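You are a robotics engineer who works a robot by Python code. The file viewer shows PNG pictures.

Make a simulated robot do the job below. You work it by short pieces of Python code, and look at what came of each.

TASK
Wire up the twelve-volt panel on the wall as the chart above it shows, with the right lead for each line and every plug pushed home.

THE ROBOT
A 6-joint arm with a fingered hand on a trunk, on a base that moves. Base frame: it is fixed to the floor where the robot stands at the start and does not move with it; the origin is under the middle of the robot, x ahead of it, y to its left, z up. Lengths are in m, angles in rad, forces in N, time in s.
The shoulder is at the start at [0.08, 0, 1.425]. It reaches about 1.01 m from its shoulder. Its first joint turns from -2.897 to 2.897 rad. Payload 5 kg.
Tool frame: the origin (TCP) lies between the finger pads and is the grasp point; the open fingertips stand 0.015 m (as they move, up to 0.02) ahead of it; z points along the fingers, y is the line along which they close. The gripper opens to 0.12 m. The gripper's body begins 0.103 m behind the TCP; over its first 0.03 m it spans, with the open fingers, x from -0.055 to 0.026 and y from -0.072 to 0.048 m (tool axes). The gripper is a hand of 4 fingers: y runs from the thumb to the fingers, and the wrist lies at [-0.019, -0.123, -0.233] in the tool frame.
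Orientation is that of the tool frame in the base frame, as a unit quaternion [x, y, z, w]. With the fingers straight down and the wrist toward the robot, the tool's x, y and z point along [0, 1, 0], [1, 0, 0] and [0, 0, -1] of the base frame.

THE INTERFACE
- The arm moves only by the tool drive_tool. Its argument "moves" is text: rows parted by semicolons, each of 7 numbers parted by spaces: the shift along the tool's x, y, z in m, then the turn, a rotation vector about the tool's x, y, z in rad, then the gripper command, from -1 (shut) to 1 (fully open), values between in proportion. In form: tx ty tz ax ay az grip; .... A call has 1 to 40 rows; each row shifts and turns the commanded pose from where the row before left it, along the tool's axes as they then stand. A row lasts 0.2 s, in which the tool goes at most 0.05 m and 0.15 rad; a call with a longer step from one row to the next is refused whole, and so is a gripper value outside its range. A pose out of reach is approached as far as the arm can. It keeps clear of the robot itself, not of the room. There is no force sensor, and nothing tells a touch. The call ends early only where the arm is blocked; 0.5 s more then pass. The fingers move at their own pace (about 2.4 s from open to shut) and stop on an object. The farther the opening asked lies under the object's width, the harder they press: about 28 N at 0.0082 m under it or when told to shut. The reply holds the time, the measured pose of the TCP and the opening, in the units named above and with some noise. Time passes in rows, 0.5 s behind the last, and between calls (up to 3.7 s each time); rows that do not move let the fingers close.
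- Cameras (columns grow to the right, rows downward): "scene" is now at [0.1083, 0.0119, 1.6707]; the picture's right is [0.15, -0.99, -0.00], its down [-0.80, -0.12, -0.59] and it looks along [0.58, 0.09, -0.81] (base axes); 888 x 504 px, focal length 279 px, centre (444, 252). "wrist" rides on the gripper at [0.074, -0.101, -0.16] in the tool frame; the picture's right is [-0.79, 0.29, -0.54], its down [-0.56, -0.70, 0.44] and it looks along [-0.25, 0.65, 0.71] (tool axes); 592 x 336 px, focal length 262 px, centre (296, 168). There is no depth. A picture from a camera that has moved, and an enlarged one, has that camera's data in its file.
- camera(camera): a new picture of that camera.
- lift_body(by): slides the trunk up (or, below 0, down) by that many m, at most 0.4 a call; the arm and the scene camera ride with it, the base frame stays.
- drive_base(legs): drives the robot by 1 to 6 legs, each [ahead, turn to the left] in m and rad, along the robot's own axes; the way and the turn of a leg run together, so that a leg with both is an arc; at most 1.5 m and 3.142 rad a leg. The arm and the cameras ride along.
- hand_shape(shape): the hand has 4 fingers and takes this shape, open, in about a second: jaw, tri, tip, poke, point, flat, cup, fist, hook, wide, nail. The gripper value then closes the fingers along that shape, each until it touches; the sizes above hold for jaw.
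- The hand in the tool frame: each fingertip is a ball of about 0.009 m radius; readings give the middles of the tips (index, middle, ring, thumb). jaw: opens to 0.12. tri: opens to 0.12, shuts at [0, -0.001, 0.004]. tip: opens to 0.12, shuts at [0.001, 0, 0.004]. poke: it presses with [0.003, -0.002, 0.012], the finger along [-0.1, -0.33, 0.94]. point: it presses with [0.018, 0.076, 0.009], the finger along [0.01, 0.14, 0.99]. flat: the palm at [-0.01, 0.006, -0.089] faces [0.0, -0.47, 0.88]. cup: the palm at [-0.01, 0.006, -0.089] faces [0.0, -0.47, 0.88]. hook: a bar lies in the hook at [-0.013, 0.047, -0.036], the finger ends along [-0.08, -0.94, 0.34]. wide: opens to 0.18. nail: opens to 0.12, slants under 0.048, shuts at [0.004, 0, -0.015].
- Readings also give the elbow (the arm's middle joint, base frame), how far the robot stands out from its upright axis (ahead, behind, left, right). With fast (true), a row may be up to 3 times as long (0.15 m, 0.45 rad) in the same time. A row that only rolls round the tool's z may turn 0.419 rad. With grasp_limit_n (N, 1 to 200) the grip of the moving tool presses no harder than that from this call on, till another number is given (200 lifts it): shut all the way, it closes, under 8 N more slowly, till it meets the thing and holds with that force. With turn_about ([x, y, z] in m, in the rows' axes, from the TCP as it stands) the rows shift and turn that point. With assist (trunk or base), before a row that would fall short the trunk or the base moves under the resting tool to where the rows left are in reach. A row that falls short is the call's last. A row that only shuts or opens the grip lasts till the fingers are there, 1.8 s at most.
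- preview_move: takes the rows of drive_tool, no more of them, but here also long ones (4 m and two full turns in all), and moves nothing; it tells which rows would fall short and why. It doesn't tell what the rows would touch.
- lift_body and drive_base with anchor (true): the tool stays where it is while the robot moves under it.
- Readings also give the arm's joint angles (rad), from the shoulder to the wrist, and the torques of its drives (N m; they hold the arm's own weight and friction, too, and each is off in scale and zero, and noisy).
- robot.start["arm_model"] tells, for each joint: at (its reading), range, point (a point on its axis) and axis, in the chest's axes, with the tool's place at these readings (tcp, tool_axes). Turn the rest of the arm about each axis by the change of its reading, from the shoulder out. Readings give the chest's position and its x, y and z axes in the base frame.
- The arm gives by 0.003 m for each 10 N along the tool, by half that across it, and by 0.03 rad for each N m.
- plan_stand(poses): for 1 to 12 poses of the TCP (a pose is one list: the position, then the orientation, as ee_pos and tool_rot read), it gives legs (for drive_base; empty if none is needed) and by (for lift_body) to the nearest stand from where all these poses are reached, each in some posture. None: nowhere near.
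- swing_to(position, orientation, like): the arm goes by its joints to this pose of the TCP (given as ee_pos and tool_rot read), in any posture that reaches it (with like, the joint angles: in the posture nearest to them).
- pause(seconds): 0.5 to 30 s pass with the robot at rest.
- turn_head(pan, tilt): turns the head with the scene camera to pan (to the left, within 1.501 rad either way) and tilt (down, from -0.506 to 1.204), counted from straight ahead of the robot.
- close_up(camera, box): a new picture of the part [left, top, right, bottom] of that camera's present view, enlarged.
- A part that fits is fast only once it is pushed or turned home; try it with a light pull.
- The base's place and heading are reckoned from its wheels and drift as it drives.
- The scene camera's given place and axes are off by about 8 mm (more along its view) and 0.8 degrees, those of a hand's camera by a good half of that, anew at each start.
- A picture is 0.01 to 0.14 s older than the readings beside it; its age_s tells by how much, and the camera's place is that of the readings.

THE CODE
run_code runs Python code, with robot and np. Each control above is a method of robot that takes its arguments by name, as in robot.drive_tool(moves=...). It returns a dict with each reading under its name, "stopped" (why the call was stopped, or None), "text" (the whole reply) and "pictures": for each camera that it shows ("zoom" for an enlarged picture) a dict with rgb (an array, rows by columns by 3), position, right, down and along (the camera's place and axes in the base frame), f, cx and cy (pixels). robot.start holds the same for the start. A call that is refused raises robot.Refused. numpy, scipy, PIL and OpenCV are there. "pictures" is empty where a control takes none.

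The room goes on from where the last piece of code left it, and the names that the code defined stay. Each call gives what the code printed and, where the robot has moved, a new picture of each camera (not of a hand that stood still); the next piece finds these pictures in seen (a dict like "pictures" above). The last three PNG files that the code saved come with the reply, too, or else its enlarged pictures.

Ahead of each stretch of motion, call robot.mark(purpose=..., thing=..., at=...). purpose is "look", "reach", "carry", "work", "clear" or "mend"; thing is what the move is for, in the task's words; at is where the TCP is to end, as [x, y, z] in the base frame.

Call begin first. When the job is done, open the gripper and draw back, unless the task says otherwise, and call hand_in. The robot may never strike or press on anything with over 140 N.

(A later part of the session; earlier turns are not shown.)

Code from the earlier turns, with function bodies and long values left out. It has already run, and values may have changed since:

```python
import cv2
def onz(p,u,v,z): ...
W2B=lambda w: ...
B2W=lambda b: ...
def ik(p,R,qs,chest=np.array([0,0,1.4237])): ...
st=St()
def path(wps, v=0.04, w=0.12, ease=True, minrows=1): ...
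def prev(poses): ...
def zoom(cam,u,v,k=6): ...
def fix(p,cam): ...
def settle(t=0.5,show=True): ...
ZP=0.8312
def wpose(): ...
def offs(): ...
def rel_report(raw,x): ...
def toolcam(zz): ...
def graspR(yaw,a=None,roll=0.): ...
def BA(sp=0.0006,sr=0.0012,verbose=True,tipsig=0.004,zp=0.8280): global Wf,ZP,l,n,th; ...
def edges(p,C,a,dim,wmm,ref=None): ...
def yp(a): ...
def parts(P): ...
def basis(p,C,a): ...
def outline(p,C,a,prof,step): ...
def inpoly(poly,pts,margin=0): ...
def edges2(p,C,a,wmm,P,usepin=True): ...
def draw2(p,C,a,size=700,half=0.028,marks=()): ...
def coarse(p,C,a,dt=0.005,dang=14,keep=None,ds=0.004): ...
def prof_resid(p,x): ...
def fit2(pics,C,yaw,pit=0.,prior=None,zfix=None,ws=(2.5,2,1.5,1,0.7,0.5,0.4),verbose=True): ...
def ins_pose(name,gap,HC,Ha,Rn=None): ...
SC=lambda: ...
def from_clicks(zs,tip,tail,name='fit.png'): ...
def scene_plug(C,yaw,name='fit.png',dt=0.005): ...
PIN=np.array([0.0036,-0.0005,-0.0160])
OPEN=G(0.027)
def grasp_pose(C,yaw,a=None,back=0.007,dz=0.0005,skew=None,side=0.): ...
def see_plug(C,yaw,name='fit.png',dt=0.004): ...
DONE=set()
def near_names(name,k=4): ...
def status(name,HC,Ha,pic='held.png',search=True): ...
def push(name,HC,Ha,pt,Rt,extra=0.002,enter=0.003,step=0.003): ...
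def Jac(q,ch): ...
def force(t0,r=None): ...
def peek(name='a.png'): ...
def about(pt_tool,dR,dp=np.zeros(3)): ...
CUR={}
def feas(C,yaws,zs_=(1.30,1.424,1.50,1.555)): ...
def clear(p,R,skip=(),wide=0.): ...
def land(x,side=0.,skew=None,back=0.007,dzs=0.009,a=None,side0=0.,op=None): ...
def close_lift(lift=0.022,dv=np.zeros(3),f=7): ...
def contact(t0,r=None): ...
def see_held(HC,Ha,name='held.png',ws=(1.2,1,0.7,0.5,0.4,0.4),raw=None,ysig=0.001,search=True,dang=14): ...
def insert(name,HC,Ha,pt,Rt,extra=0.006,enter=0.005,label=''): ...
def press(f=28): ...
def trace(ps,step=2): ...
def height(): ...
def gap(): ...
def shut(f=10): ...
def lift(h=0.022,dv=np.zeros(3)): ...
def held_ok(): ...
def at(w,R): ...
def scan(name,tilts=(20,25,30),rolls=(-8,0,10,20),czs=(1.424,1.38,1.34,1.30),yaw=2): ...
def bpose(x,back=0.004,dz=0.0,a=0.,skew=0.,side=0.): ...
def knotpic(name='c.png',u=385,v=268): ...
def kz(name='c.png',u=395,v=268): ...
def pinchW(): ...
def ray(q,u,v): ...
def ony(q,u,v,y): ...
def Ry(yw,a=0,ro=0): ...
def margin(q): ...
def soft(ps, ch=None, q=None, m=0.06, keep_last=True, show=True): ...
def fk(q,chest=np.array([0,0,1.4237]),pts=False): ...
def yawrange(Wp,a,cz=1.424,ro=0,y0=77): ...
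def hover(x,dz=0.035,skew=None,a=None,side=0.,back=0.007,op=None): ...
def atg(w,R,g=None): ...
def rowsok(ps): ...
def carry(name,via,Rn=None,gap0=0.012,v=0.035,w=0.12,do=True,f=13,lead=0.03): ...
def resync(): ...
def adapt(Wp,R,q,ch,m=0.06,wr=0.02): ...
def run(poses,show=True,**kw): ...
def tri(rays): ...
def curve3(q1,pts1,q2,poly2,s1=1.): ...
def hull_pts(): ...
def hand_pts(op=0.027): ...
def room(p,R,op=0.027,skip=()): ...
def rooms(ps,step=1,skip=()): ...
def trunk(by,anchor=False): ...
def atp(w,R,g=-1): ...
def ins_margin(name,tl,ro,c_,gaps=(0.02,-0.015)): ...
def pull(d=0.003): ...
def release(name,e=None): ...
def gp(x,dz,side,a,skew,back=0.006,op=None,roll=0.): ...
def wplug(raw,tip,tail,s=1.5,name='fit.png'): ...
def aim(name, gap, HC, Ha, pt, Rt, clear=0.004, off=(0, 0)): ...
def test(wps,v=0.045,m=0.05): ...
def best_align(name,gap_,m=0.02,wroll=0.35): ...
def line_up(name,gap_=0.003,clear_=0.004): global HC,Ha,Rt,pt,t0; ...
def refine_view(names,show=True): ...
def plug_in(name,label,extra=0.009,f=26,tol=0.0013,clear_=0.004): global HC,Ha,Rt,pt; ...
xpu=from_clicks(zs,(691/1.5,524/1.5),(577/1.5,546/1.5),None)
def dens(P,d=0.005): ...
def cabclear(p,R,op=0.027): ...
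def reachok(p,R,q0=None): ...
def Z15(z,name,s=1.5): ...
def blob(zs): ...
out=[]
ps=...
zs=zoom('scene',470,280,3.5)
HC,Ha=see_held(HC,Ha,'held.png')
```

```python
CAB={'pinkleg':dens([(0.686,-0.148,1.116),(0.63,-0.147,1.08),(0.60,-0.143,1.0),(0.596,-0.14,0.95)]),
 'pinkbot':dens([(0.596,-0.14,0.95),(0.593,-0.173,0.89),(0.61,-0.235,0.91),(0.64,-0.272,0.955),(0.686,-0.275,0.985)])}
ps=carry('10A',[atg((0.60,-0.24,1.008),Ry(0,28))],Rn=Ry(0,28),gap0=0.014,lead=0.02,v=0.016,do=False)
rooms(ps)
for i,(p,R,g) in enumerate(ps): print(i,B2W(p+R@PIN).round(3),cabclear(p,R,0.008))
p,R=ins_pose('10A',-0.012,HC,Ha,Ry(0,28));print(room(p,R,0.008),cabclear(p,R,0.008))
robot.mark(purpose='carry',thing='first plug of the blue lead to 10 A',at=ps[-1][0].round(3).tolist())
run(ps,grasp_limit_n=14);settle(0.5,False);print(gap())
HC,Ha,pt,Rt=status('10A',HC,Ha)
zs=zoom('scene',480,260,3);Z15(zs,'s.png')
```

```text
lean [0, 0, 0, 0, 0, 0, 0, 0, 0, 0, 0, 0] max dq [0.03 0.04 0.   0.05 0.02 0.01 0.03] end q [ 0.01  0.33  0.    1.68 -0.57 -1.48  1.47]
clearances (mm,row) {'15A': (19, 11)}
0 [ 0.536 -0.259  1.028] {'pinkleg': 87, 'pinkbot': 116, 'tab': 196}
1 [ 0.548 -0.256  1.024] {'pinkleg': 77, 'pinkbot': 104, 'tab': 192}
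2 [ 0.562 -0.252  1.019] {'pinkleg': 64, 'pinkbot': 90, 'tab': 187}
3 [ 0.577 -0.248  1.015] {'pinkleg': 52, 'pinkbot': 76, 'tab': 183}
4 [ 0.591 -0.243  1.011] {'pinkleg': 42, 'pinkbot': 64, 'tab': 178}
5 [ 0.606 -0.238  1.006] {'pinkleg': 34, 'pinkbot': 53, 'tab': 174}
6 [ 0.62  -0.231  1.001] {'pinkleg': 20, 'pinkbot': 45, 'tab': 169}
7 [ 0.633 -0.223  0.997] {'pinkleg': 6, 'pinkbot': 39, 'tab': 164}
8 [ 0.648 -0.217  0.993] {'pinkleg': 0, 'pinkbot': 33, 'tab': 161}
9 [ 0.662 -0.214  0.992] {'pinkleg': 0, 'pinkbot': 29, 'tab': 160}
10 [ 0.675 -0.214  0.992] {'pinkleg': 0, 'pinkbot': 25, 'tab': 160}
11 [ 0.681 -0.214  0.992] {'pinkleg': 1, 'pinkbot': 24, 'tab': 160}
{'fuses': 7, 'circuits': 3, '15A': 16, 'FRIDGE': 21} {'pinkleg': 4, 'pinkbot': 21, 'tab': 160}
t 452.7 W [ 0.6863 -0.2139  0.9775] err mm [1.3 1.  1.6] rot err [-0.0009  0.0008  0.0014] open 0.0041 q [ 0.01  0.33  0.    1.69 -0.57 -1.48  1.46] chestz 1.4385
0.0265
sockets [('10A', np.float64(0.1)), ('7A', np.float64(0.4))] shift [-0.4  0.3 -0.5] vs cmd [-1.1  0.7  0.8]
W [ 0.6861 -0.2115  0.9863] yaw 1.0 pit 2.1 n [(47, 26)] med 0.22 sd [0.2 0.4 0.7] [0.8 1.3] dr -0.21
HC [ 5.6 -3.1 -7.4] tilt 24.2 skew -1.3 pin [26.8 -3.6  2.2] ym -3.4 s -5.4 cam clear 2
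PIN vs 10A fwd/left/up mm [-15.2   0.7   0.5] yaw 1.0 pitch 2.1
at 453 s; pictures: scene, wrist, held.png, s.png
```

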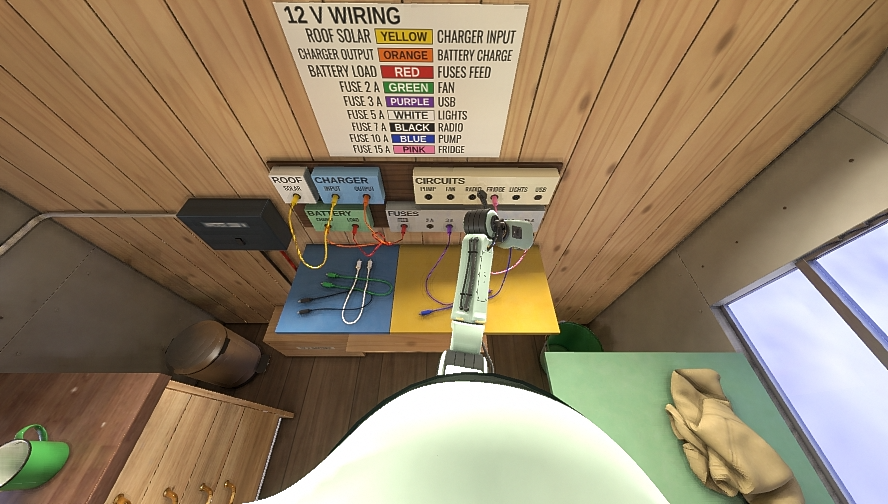

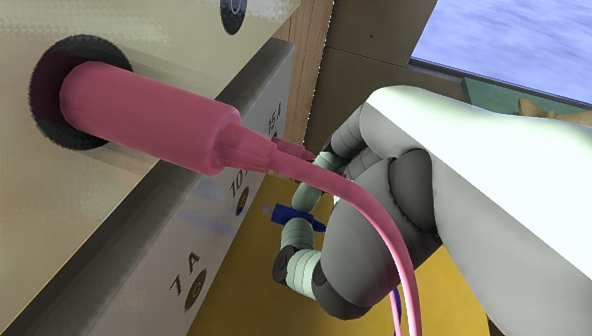

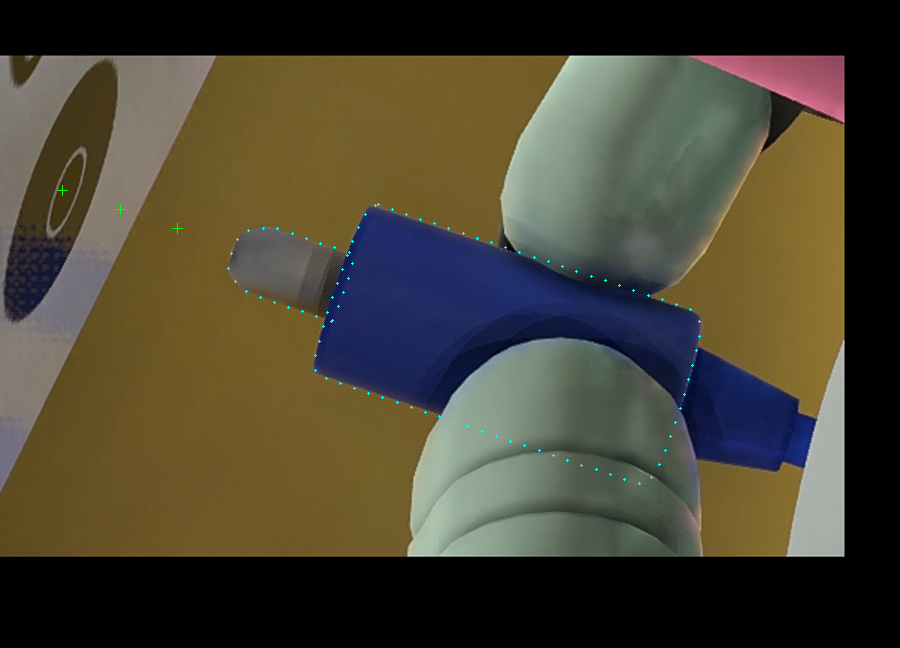

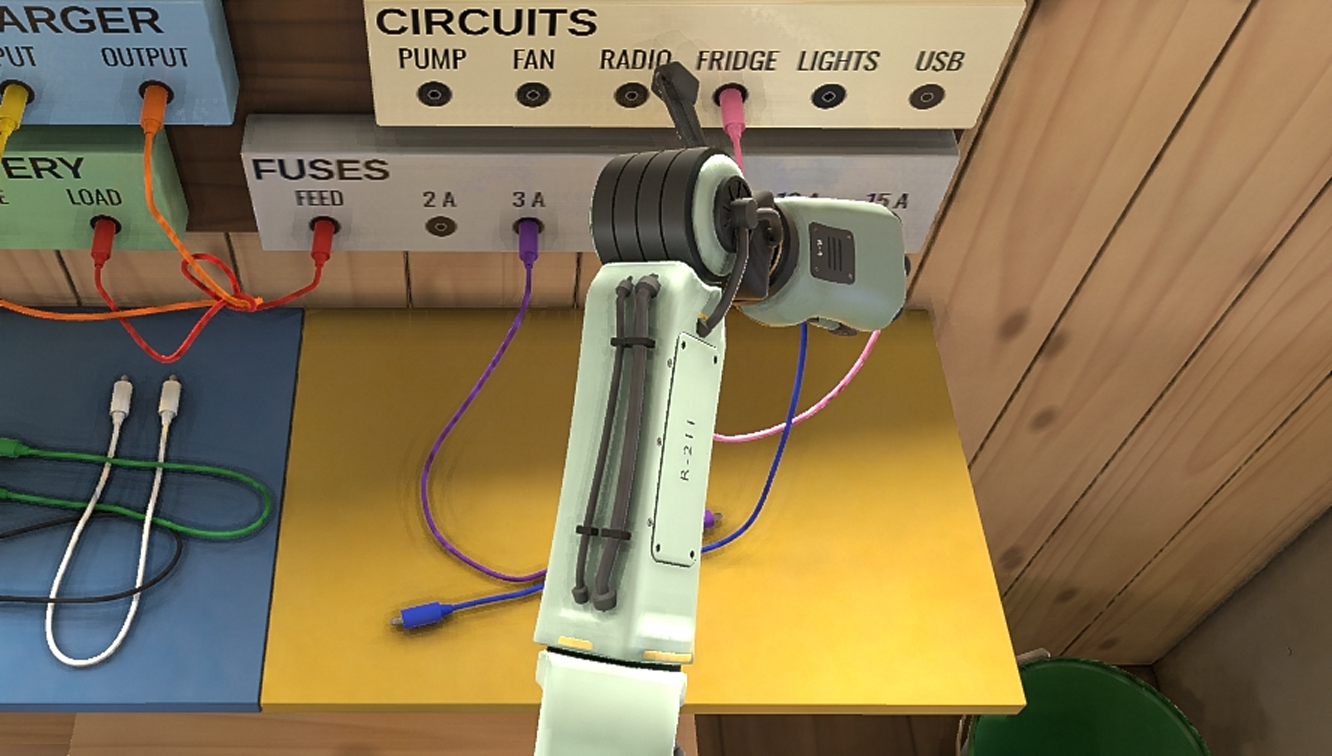

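```python
ok=plug_in('10A','blue');print(ok)
```

```text
left over misalignment 2.5 deg
sockets [('7A', np.float64(0.8))] shift [-1.9  0.3 -0.8] vs cmd [-1.4  0.2  1.4]
W [ 0.6997 -0.2129  0.9864] yaw 0.7 pit 1.6 n [(48, 26)] med 0.16 sd [0.2 0.4 0.7] [0.8 1.3] dr -0.21
HC [ 5.5 -3.  -7.3] tilt 24.6 skew -1.0 pin [26.7 -3.4  2.5] ym -3.4 s -5.4 cam clear 3
PIN vs 10A fwd/left/up mm [-3.2 -0.9  0.2] yaw 0.7 pitch 1.6
entered [ 5.5  0.1 -0.1] [-0.7 -0.3  1.2]
W [ 0.7046 -0.2115  0.9845] yaw -0.0 pit -0.4 n [(49, 17)] med 0.28 sd [0.1 0.4 0.7] [1.3 2. ] dr -0.21
HC [ 4.8 -2.8 -7.6] tilt 26.7 skew -0.3 pin [25.6 -2.9  2.9] ym -3.6 s -4.8 cam clear 9
pin now [ 1.8  0.3 -2.6] angle 0.5
pressed [15.1  0.8  1. ] [-6.1  0.   0.7] [0.0049, 0.0109, -0.0122] [0.0004, -0.0138, -0.0169]
True
at 457 s; pictures: scene, wrist, held.png, b.png, a.png
```

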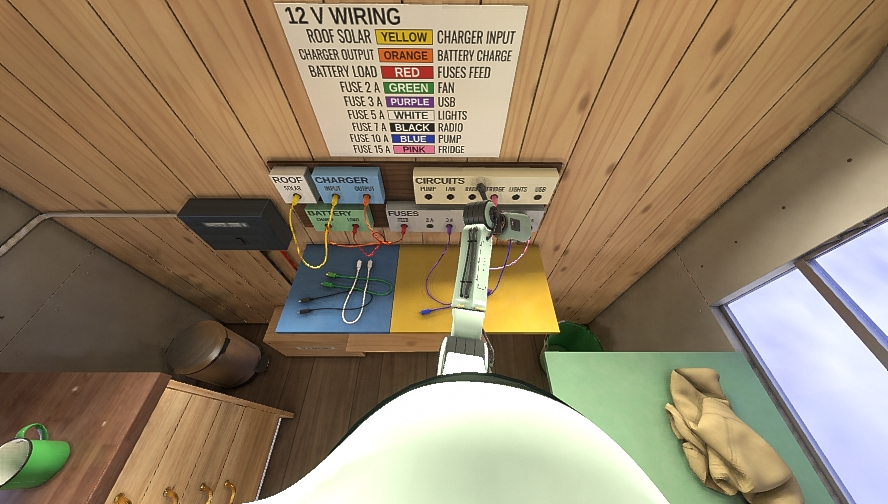

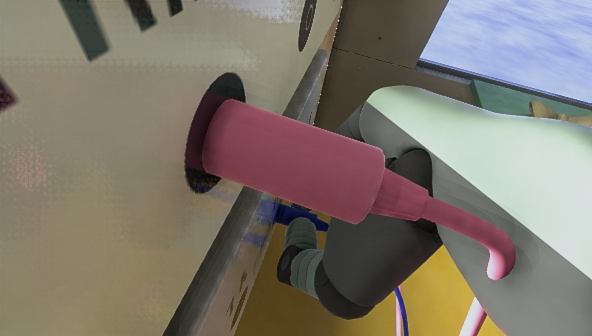

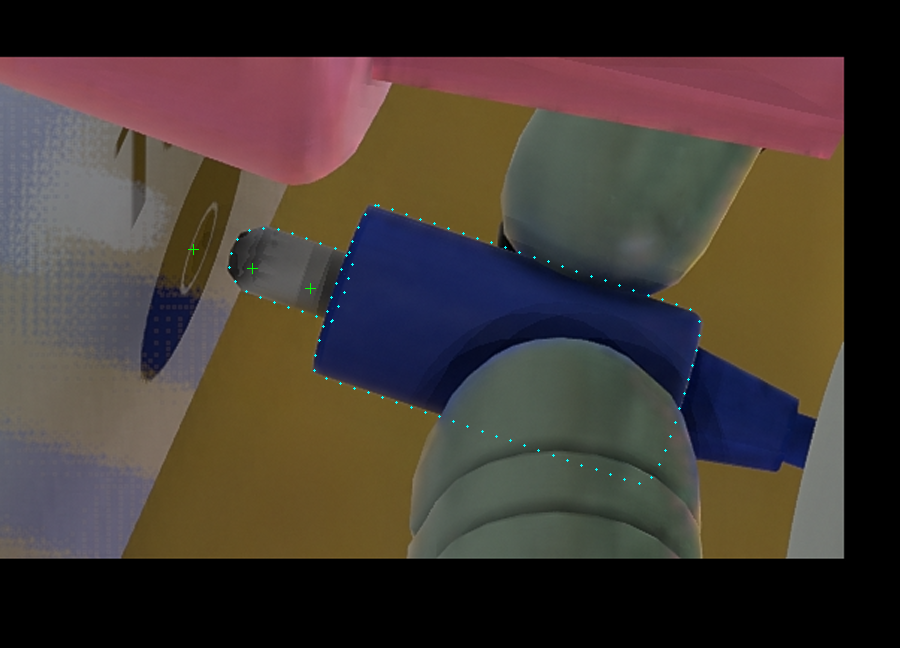

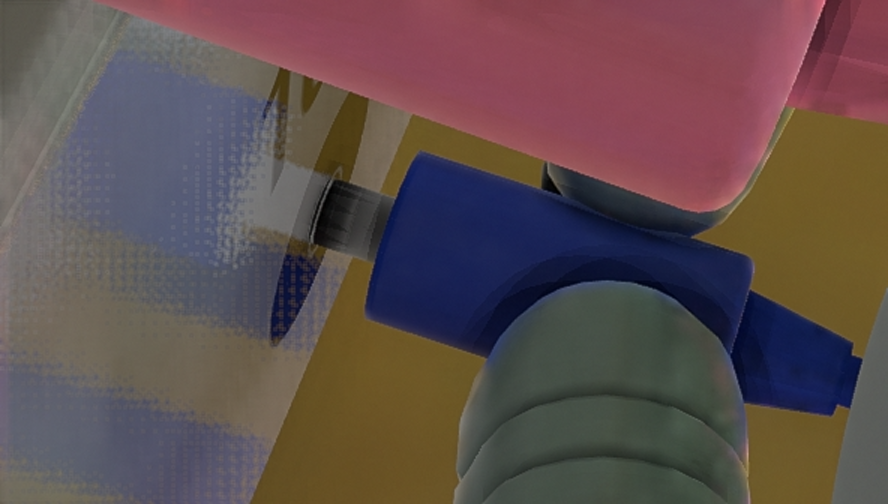

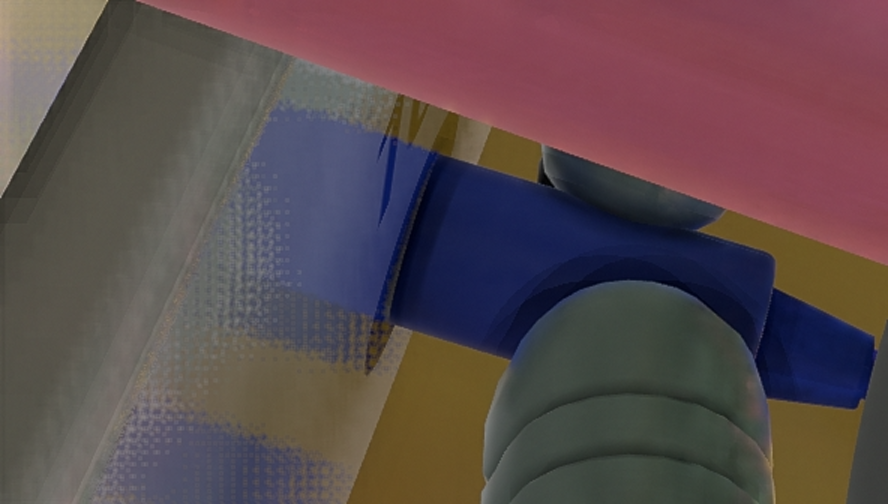

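```python
pull(0.0035)
```

```text
pull [-0.2  0.6  1.6] [ 2.7 -0.1  0.1]
at 458 s; pictures: scene, wrist, b.png
```

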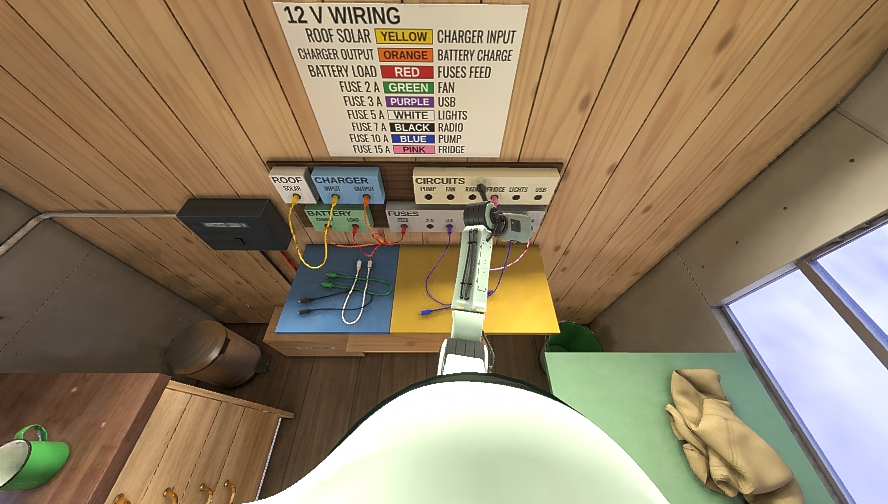

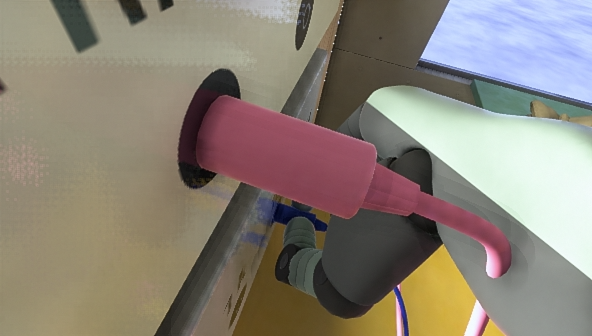

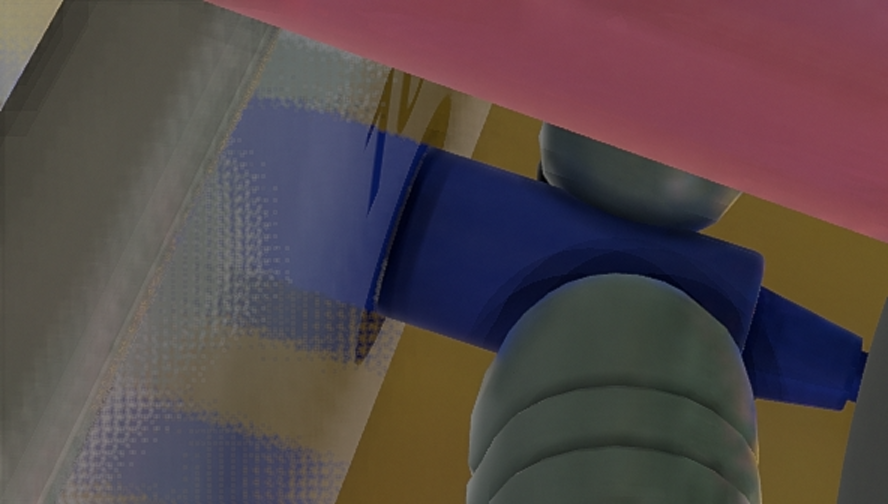

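```python
DONE.add('10A');release('10A')
w0=pinchW()
ps=path([atg(w0+[-0.024,-0.002,0.022],st.R),atg(w0+[-0.075,-0.012,0.04],Ry(-2,30)),atg(w0+[-0.15,-0.012,0.05],Ry(-6,31))],v=0.025)
rooms(ps,skip=('10A',))
robot.mark(purpose='clear',thing='plug in 10 A',at=ps[-1][0].round(3).tolist())
run(ps);settle(0.5,False)
zs=zoom('scene',470,275,3.5);Z15(zs,'s.png')
raw=robot.camera(camera='wrist')['pictures']['wrist'];Z15(raw,'w.png',2)
```

```text
clearances (mm,row) {'fuses': (13, 0), 'circuits': (10, 0), '15A': (15, 0), 'FRIDGE': (18, 0)}
t 462.5 W [ 0.5643 -0.2265  1.0273] err mm [1.4 0.6 1.1] rot err [-0.0012  0.0003  0.0024] open 0.0274 q [ 0.06  0.1   0.    2.14 -0.58 -1.62  1.42] chestz 1.4385
at 463 s; pictures: scene, wrist, s.png, w.png
```

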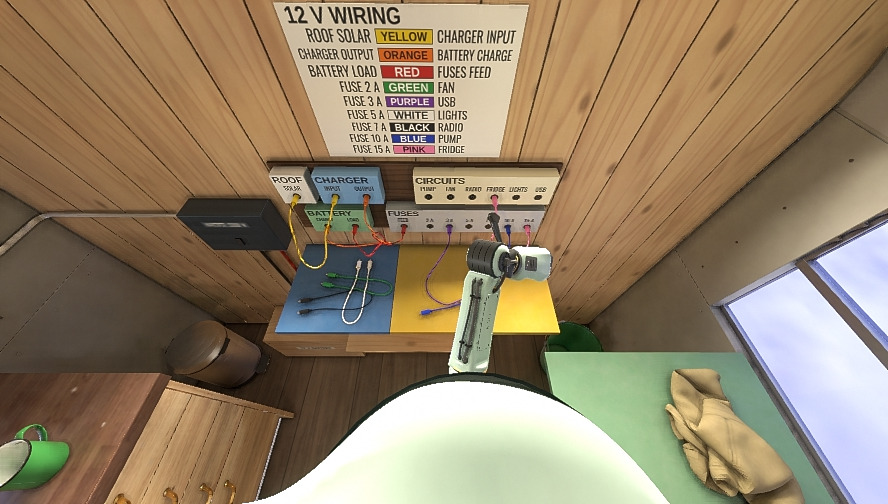

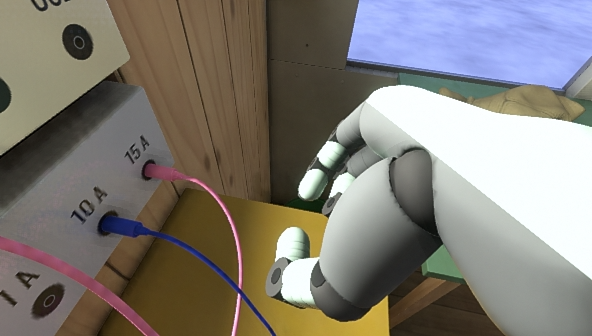

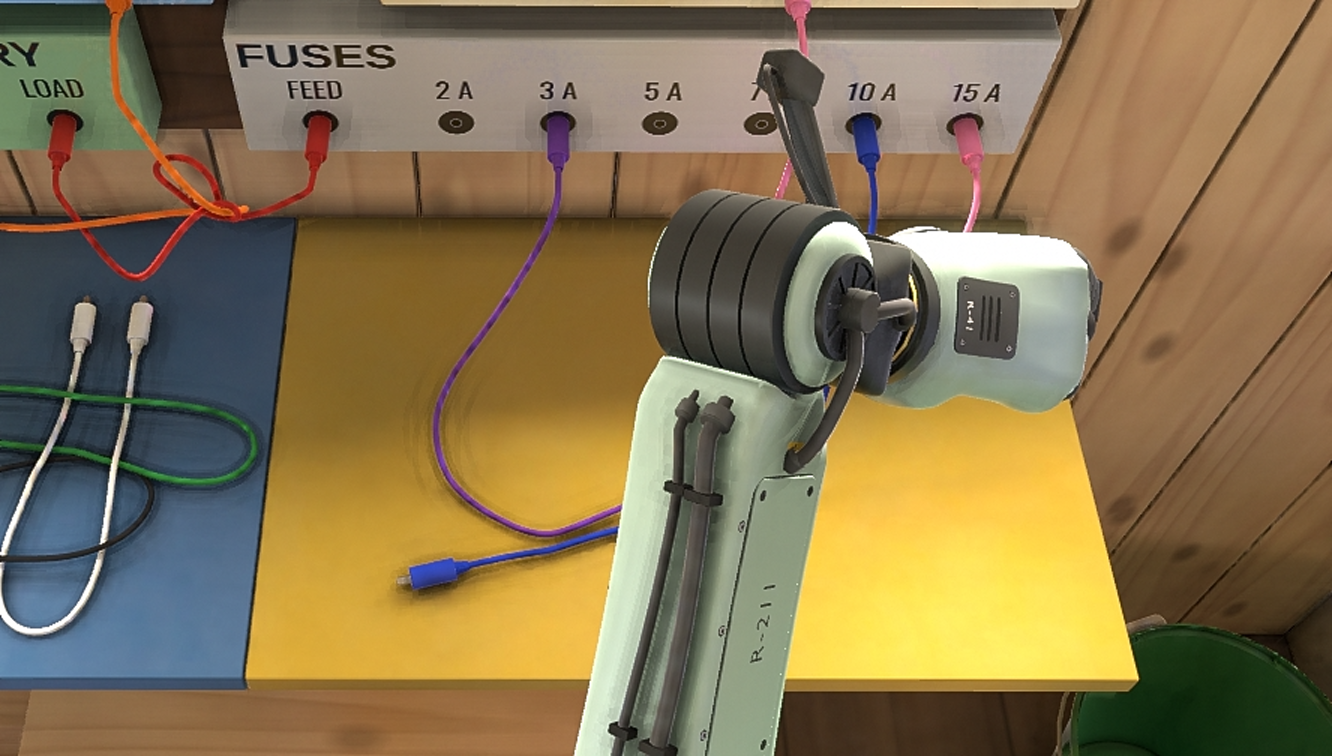

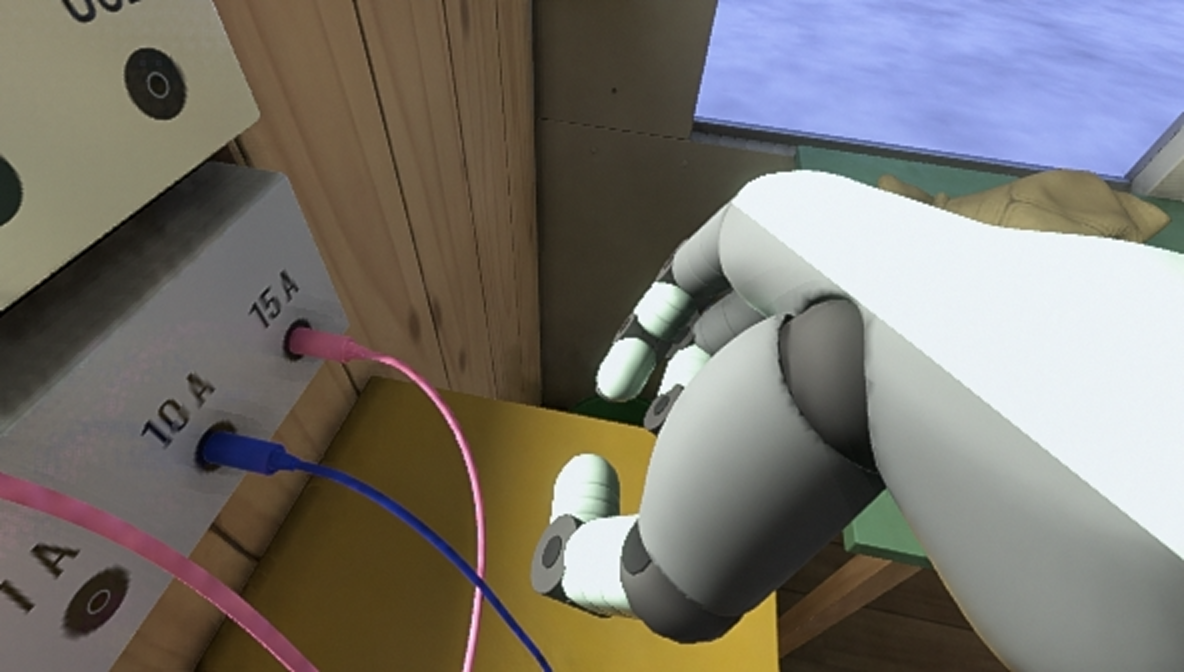

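```python
qn=np.array(st.r['joint angles']);c_=np.array(st.r['chest position'])
CAB['purleg']=dens([(0.686,-0.02,0.986),(0.655,-0.01,0.965),(0.627,0.025,0.90),(0.597,0.058,0.835)])
wp=B2W(xpu[:3]);f_=np.array([np.cos(xpu[3]),np.sin(xpu[3]),0])
q0=np.array([0.,0.44,0,0.99,-0.77,-1.78,2.79])
for yw in (-70,-66,-62,-58,-54):
  for tl in (33,30):
    p,R,g=atg(wp-f_*0.004,Ry(yw,tl));q_,e=ik(p,R,q0,c_);print(yw,tl,cabclear(p,R),room(p,R),round(e,4),q_.round(2),round(margin(q_),2))
xbl=from_clicks(zs,(398/1.5,583/1.5),(470/1.5,566/1.5),'fit.png');CUR['blue2']=xbl
```

```text
-70 33 {'pinkleg': 61, 'pinkbot': 48, 'purleg': 2, 'tab': -4} {'3A': 18} 0.0015 [-0.22  0.49  0.    0.9  -0.67 -1.91  3.  ] 0.0
-70 30 {'pinkleg': 57, 'pinkbot': 46, 'purleg': 0, 'tab': -4} {'3A': 12} 0.0 [-0.21  0.5   0.    0.91 -0.63 -1.92  2.97] 0.03
-66 33 {'pinkleg': 63, 'pinkbot': 50, 'purleg': 10, 'tab': -4} {} 0.0 [-0.23  0.45  0.    0.96 -0.7  -1.89  2.94] 0.06
-66 30 {'pinkleg': 59, 'pinkbot': 48, 'purleg': 8, 'tab': -4} {'3A': 23} 0.0 [-0.22  0.46  0.    0.97 -0.66 -1.9   2.9 ] 0.1
-62 33 {'pinkleg': 65, 'pinkbot': 52, 'purleg': 19, 'tab': -4} {} 0.0 [-0.24  0.41  0.    1.02 -0.73 -1.87  2.88] 0.12
-62 30 {'pinkleg': 61, 'pinkbot': 50, 'purleg': 17, 'tab': -4} {} 0.0 [-0.23  0.42  0.    1.03 -0.69 -1.88  2.83] 0.12
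-58 33 {'pinkleg': 67, 'pinkbot': 54, 'purleg': 28, 'tab': -4} {} 0.0 [-0.25  0.37  0.    1.08 -0.75 -1.84  2.81] 0.16
-58 30 {'pinkleg': 63, 'pinkbot': 52, 'purleg': 25, 'tab': -4} {} 0.0 [-0.23  0.38  0.    1.09 -0.72 -1.86  2.77] 0.15
-54 33 {'pinkleg': 69, 'pinkbot': 56, 'purleg': 37, 'tab': -4} {} 0.0 [-0.25  0.34  0.    1.14 -0.77 -1.81  2.75] 0.19
-54 30 {'pinkleg': 65, 'pinkbot': 54, 'purleg': 34, 'tab': -4} {} 0.0 [-0.24  0.35  0.    1.15 -0.74 -1.83  2.71] 0.18
W [0.4915 0.057  0.8281] yaw 103.7 pit -0.0 n [(62, 17)] med 0.12 sd [0.2 0.3 0. ] [0.9 0.1] dr -0.03
at 463 s; pictures: fit.png
```

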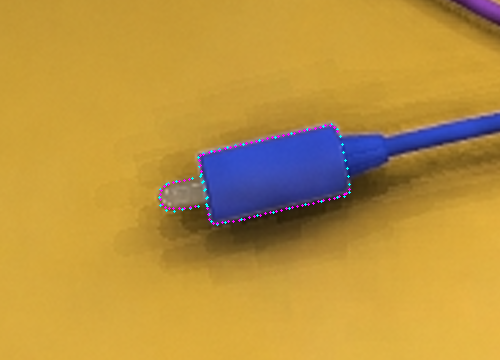

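```python
Rp=Ry(-62,33);hp=atg(wp-f_*0.004+[0.002,0.008,0.04],Rp)
ps=soft(path([atg((0.53,-0.17,1.01),Ry(-22,33)),atg((0.535,-0.125,0.935),Ry(-45,33)),hp],v=0.03))
rooms(ps);assert rowsok(ps)
cl=[cabclear(p,R) for p,R,g in ps];print({k:min(c[k] for c in cl) for k in cl[0]})
robot.mark(purpose='reach',thing='second plug of the purple lead',at=atg(wp,Rp)[0].round(3).tolist())
run(ps);settle(0.5,False)
zs=zoom('scene',480,285,5);Z15(zs,'s.png')
raw=robot.camera(camera='wrist')['pictures']['wrist'];Z15(raw,'w.png',2)
xw,raw2=see_plug(xpu[:3],xpu[3],'fit.png',dt=0.006)
```

```text
lean [0, 0, 0, 0, 0, 2, 4, 5, 4, 2] max dq [0.09 0.08 0.   0.18 0.09 0.08 0.17] end q [-0.26  0.37  0.    1.21 -0.77 -1.95  2.79]
clearances (mm,row) {}
{'pinkleg': 44, 'pinkbot': 34, 'purleg': 32, 'tab': 36}
t 465.5 W [ 0.5687 -0.1413  0.8519] err mm [ 0.8 -0.2 -0.8] rot err [-0.0015 -0.003  -0.0067] open 0.0274 q [-0.26  0.4   0.    1.17 -0.75 -1.97  2.8 ] chestz 1.4385
W [ 0.567  -0.1475  0.8281] yaw -75.4 pit -0.0 n [(19, 23)] med 0.39 sd [0.1 0.2 0. ] [0.5 0.1] dr -0.01
at 466 s; pictures: scene, wrist, s.png, w.png, fit.png
```

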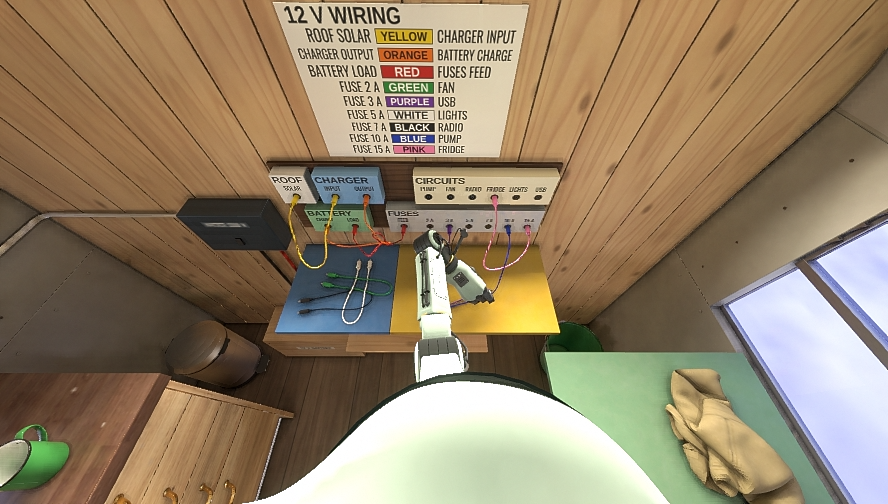

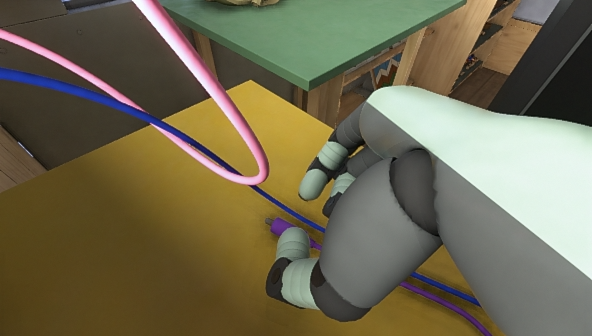

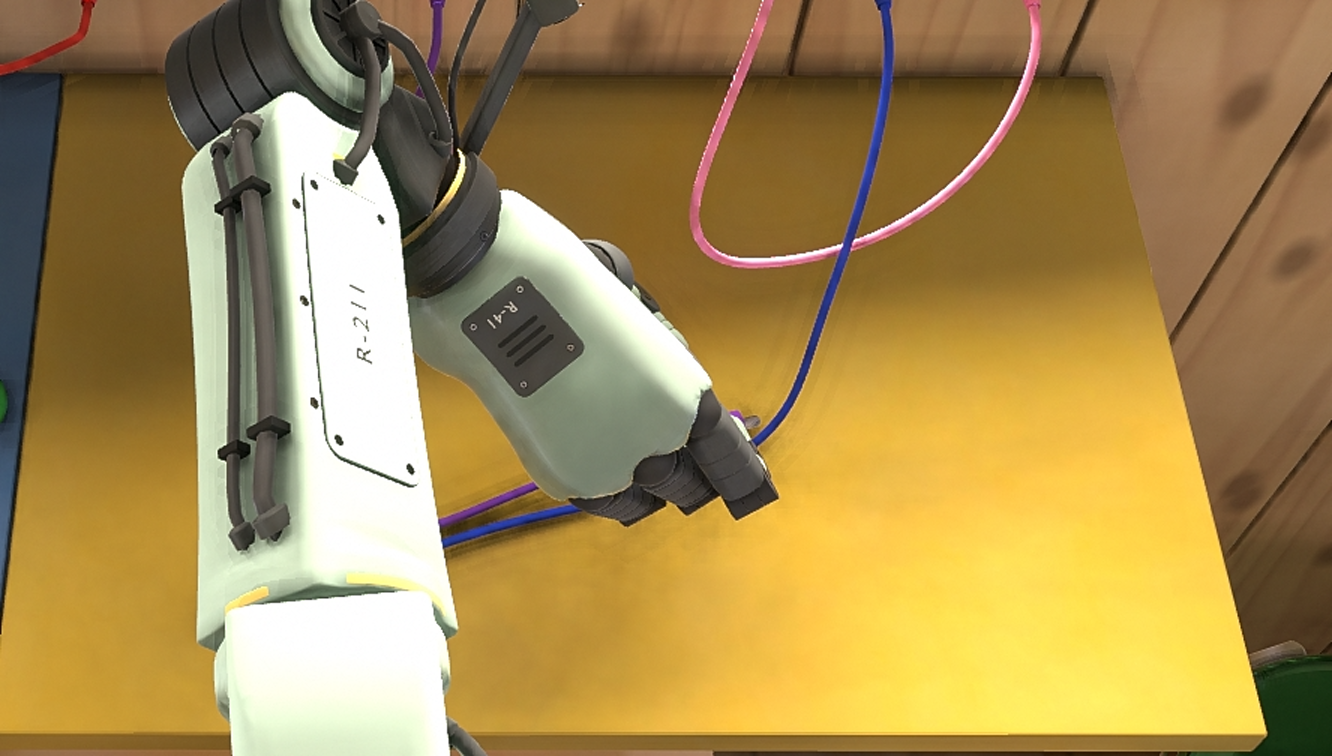

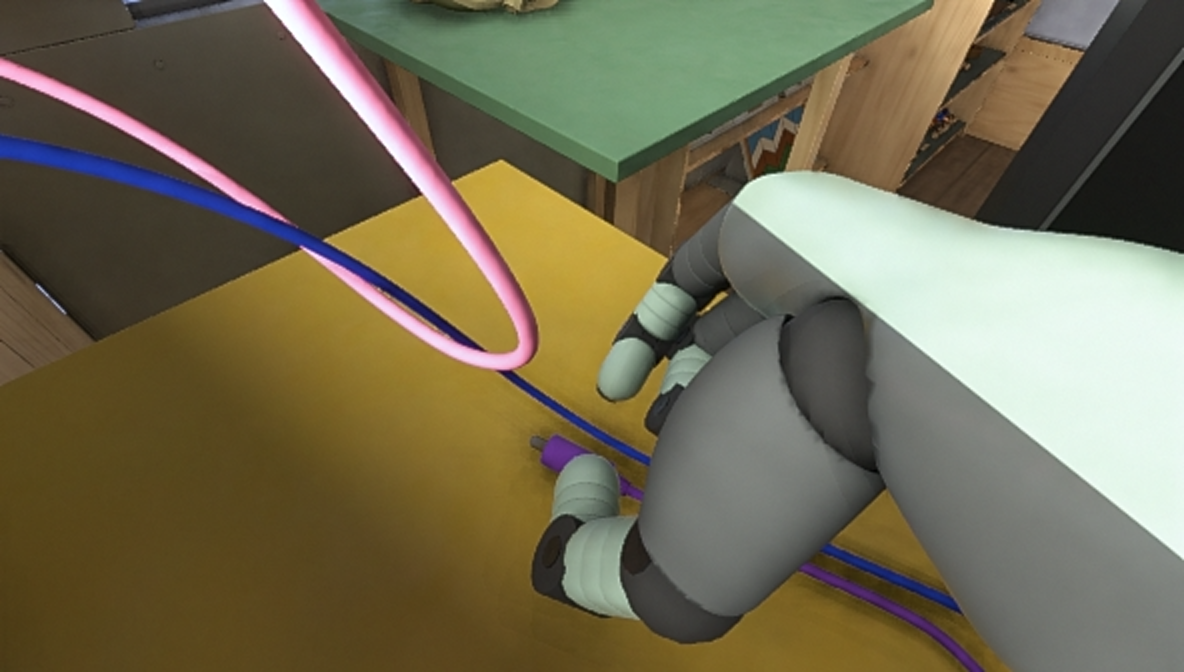

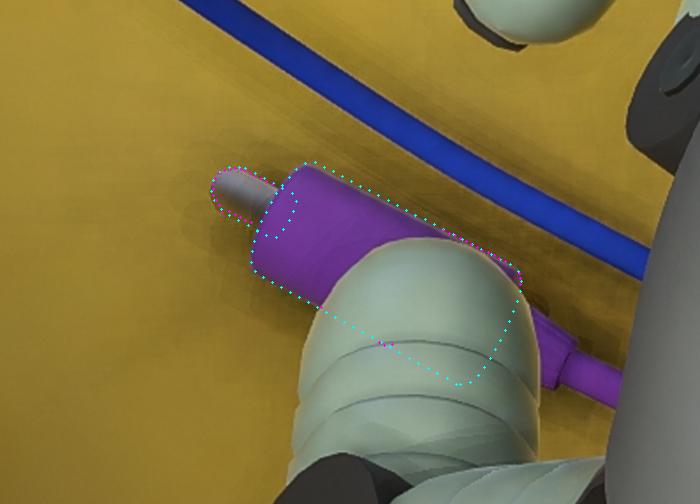

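```python
qs=fix(zs,'scene');qw=fix(raw,'wrist')
poly=np.array([(0,147),(100,165),(200,197),(300,238),(400,293),(500,370),(560,410),(600,435),(648,462),(740,508),(825,550),(900,583),(960,608)])/2
C=curve3(qs,[(885,80),(865,190),(845,255),(820,330),(800,385),(780,418),(760,438),(580,510),(520,522),(445,545)],qw,poly,1.5);print(C)
f_=np.array([np.cos(xw[3]),np.sin(xw[3]),0]);lf=np.cross([0,0,1],f_);wp=B2W(xw[:3])
for u,v in [(560,410),(600,435),(648,462),(825,550),(900,583)]:
    print([( (np.array([(B2W(onz(qw,u/2,v/2,z))-wp)@f_,(B2W(onz(qw,u/2,v/2,z))-wp)@lf])*1000).round().tolist()) for z in (0.8235,0.83,0.84,0.85)])
print([(round((c[:3]-wp)@f_*1000),round((c[:3]-wp)@lf*1000),c[2]) for c in C])
```

```text
[[ 0.653 -0.209  0.976  0.002]
 [ 0.62  -0.202  0.945  0.   ]
 [ 0.602 -0.196  0.921  0.   ]
 [ 0.585 -0.188  0.887  0.   ]
 [ 0.572 -0.183  0.861  0.   ]
 [ 0.564 -0.175  0.846  0.   ]
 [ 0.558 -0.167  0.837  0.   ]
 [ 0.53  -0.086  0.821  0.   ]
 [ 0.523 -0.058  0.822  0.   ]
 [ 0.512 -0.025  0.822  0.   ]]
[[23.0, -21.0], [20.0, -18.0], [16.0, -12.0], [12.0, -6.0]]
[[0.0, -19.0], [-1.0, -15.0], [-4.0, -10.0], [-7.0, -5.0]]
[[-24.0, -18.0], [-25.0, -14.0], [-26.0, -9.0], [-28.0, -4.0]]
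[[-98.0, -19.0], [-97.0, -15.0], [-95.0, -10.0], [-92.0, -4.0]]
[[-125.0, -21.0], [-123.0, -17.0], [-119.0, -12.0], [-116.0, -6.0]]
[(81, 68, np.float64(0.976)), (66, 38, np.float64(0.945)), (56, 22, np.float64(0.921)), (44, 7, np.float64(0.887)), (36, -4, np.float64(0.861)), (26, -10, np.float64(0.846)), (17, -14, np.float64(0.837)), (-69, -20, np.float64(0.821)), (-98, -20, np.float64(0.822)), (-132, -22, np.float64(0.822))]
at 466 s; pictures: none, as the robot has not moved
```

```python
Rp=Ry(-63,27.5);IDX=np.array([0.004,0.0228,-0.0156])
def by_index(fw,lat,dz,R=Rp):
    w=wp+f_*fw+lf*lat;p=W2B(w)-R@IDX;p[2]=ZP+dz-(R@PIN)[2];return (p,R,OPEN)
pw,Rw=wpose();off=st.p+st.R@PIN-(pw+Rw@PIN);off[2]=0;print(B2W(off))
wps=[by_index(-0.036,-0.009,0.018),by_index(-0.04,-0.009,0.002),by_index(-0.03,-0.021,0.0015),by_index(-0.014,-0.024,0.001),by_index(0.0,-0.0228,0.0)]
wps=[(p+off*0.6,R,g) for p,R,g in wps]
ps=path(wps,v=0.008,w=0.06,ease=False);rooms(ps)
cl=[cabclear(p,R) for p,R,g in ps];print({k:min(c[k] for c in cl) for k in cl[0]})
q=np.array(st.r['joint angles'])
for p,R,g in wps: q,e=ik(p,R,q,c_);print(q.round(2),round(e,4))
print(prev(ps)[:200])
```

```text
[0.0006 0.0006 0.    ]
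clearances (mm,row) {'3A': (16, 6)}
{'pinkleg': 58, 'pinkbot': 43, 'purleg': 5, 'tab': -4}
[-0.28  0.46  0.    1.04 -0.64 -1.98  2.85] 0.0
[-0.29  0.47  0.    0.98 -0.62 -1.94  2.89] 0.0
[-0.27  0.43  0.    1.04 -0.64 -1.94  2.86] 0.0
[-0.24  0.43  0.    1.04 -0.65 -1.92  2.84] 0.0
[-0.21  0.44  0.    1.01 -0.66 -1.9   2.82] 0.0
every row is in reach
fingertips at the last pose, as now bent (base frame): [[0.564, -0.068, 0.827], [0.566, -0.026, 0.857], [0.556, -0.004, 0.855], [0.6, -0.04, 0.828]]
at 466 s; pictures: scene, wrist
```

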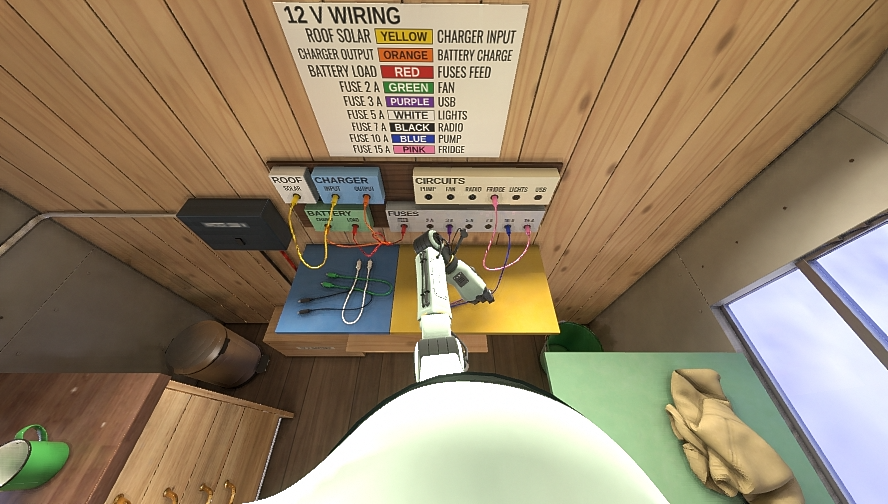

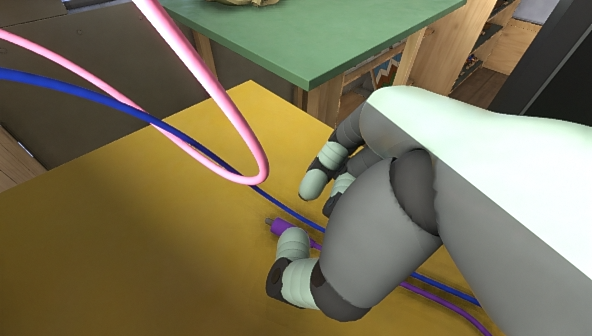

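```python
R1=Ry(-59,27.5);R2=Ry(-62,27.5)
wps=[by_index(-0.036,-0.009,0.018,R1),by_index(-0.04,-0.009,0.002,R1),by_index(-0.03,-0.021,0.0015,R1),by_index(-0.014,-0.024,0.001,R2),by_index(0.0,-0.0228,0.0,R2)]
wps=[(p+off*0.6,R,g) for p,R,g in wps]
robot.mark(purpose='reach',thing='second plug of the purple lead',at=wps[-1][0].round(3).tolist())
run(path(wps,v=0.008,w=0.06,ease=False))
h=height()
raw=zoom('wrist',300,205,3);Z15(raw,'w.png')
xw2,raw2=see_plug(xw[:3],xw[3],dt=0.005);rel_report(raw2,xw2)
```

```text
t 469.1 W [ 0.5687 -0.1415  0.8159] err mm [1.6 3.9 3.7] rot err [-0.0028 -0.0012  0.0039] open 0.0277 q [-0.22  0.44  0.    1.03 -0.67 -1.9   2.8 ] chestz 1.4379
pinch height over plug axis 3.9 [-0.43, 19.24, -1.08, 8.89, -1.03, 0.1, -0.29]
W [ 0.5615 -0.146   0.8281] yaw -77.2 pit 0.0 n [(0, 12)] med 0.13 sd [2.7 1.2 0. ] [8.5 0.1] dr 0.00
tip 0 fwd/left/up mm [  1.  -16.1   3. ]
tip 3 fwd/left/up mm [-12.3  28.9   4.5]
at 469 s; pictures: scene, wrist, w.png, fit.png
```

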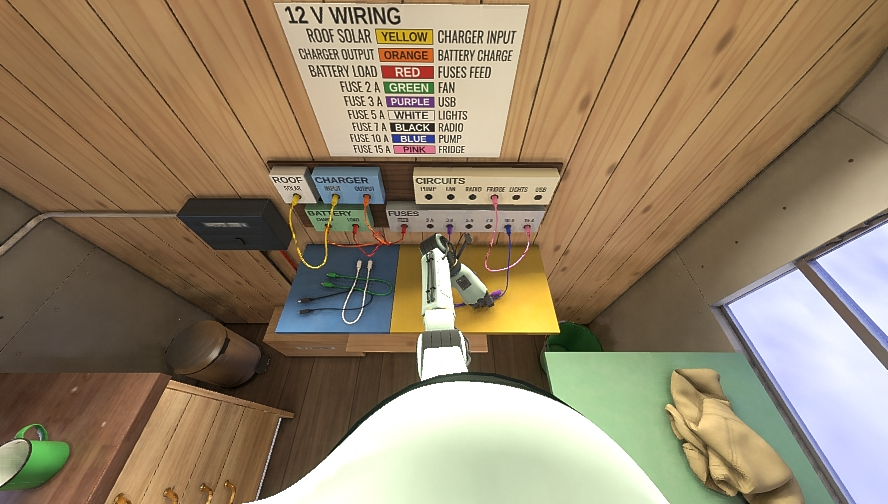

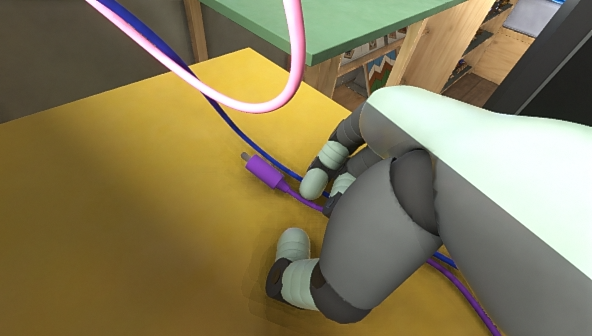

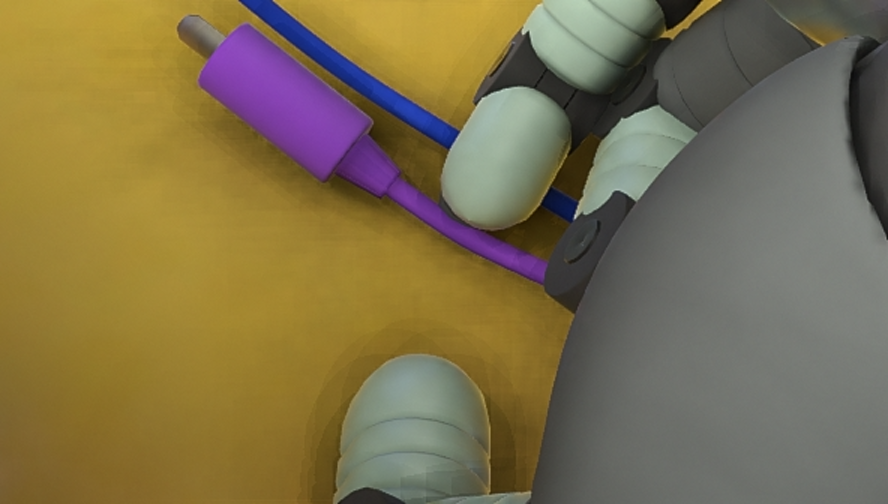

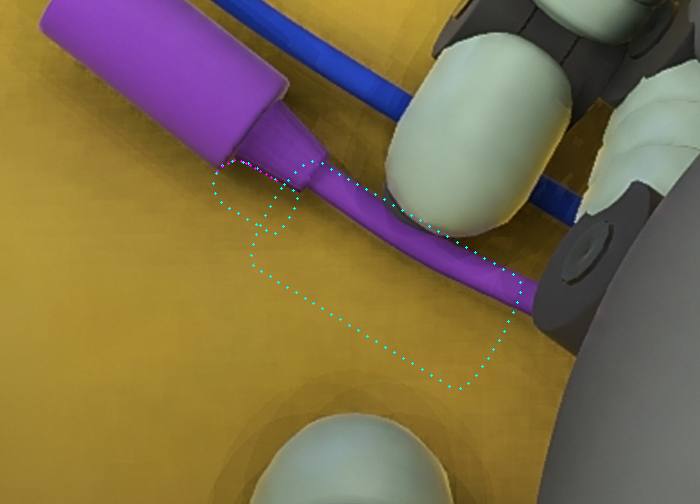

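```python
robot.mark(purpose='mend',thing='purple lead, drawn away from the blue cord',at=(st.p+W2B(lf*0.02-f_*0.02)).round(3).tolist())
run([(st.p,st.R,-1.0)],grasp_limit_n=5,show=False);print(gap())
raw=zoom('wrist',290,200,3);Z15(raw,'w.png')
zs=zoom('scene',490,285,6);Z15(zs,'s.png')
```

```text
0.0151
at 474 s; pictures: scene, wrist, w.png, s.png
```

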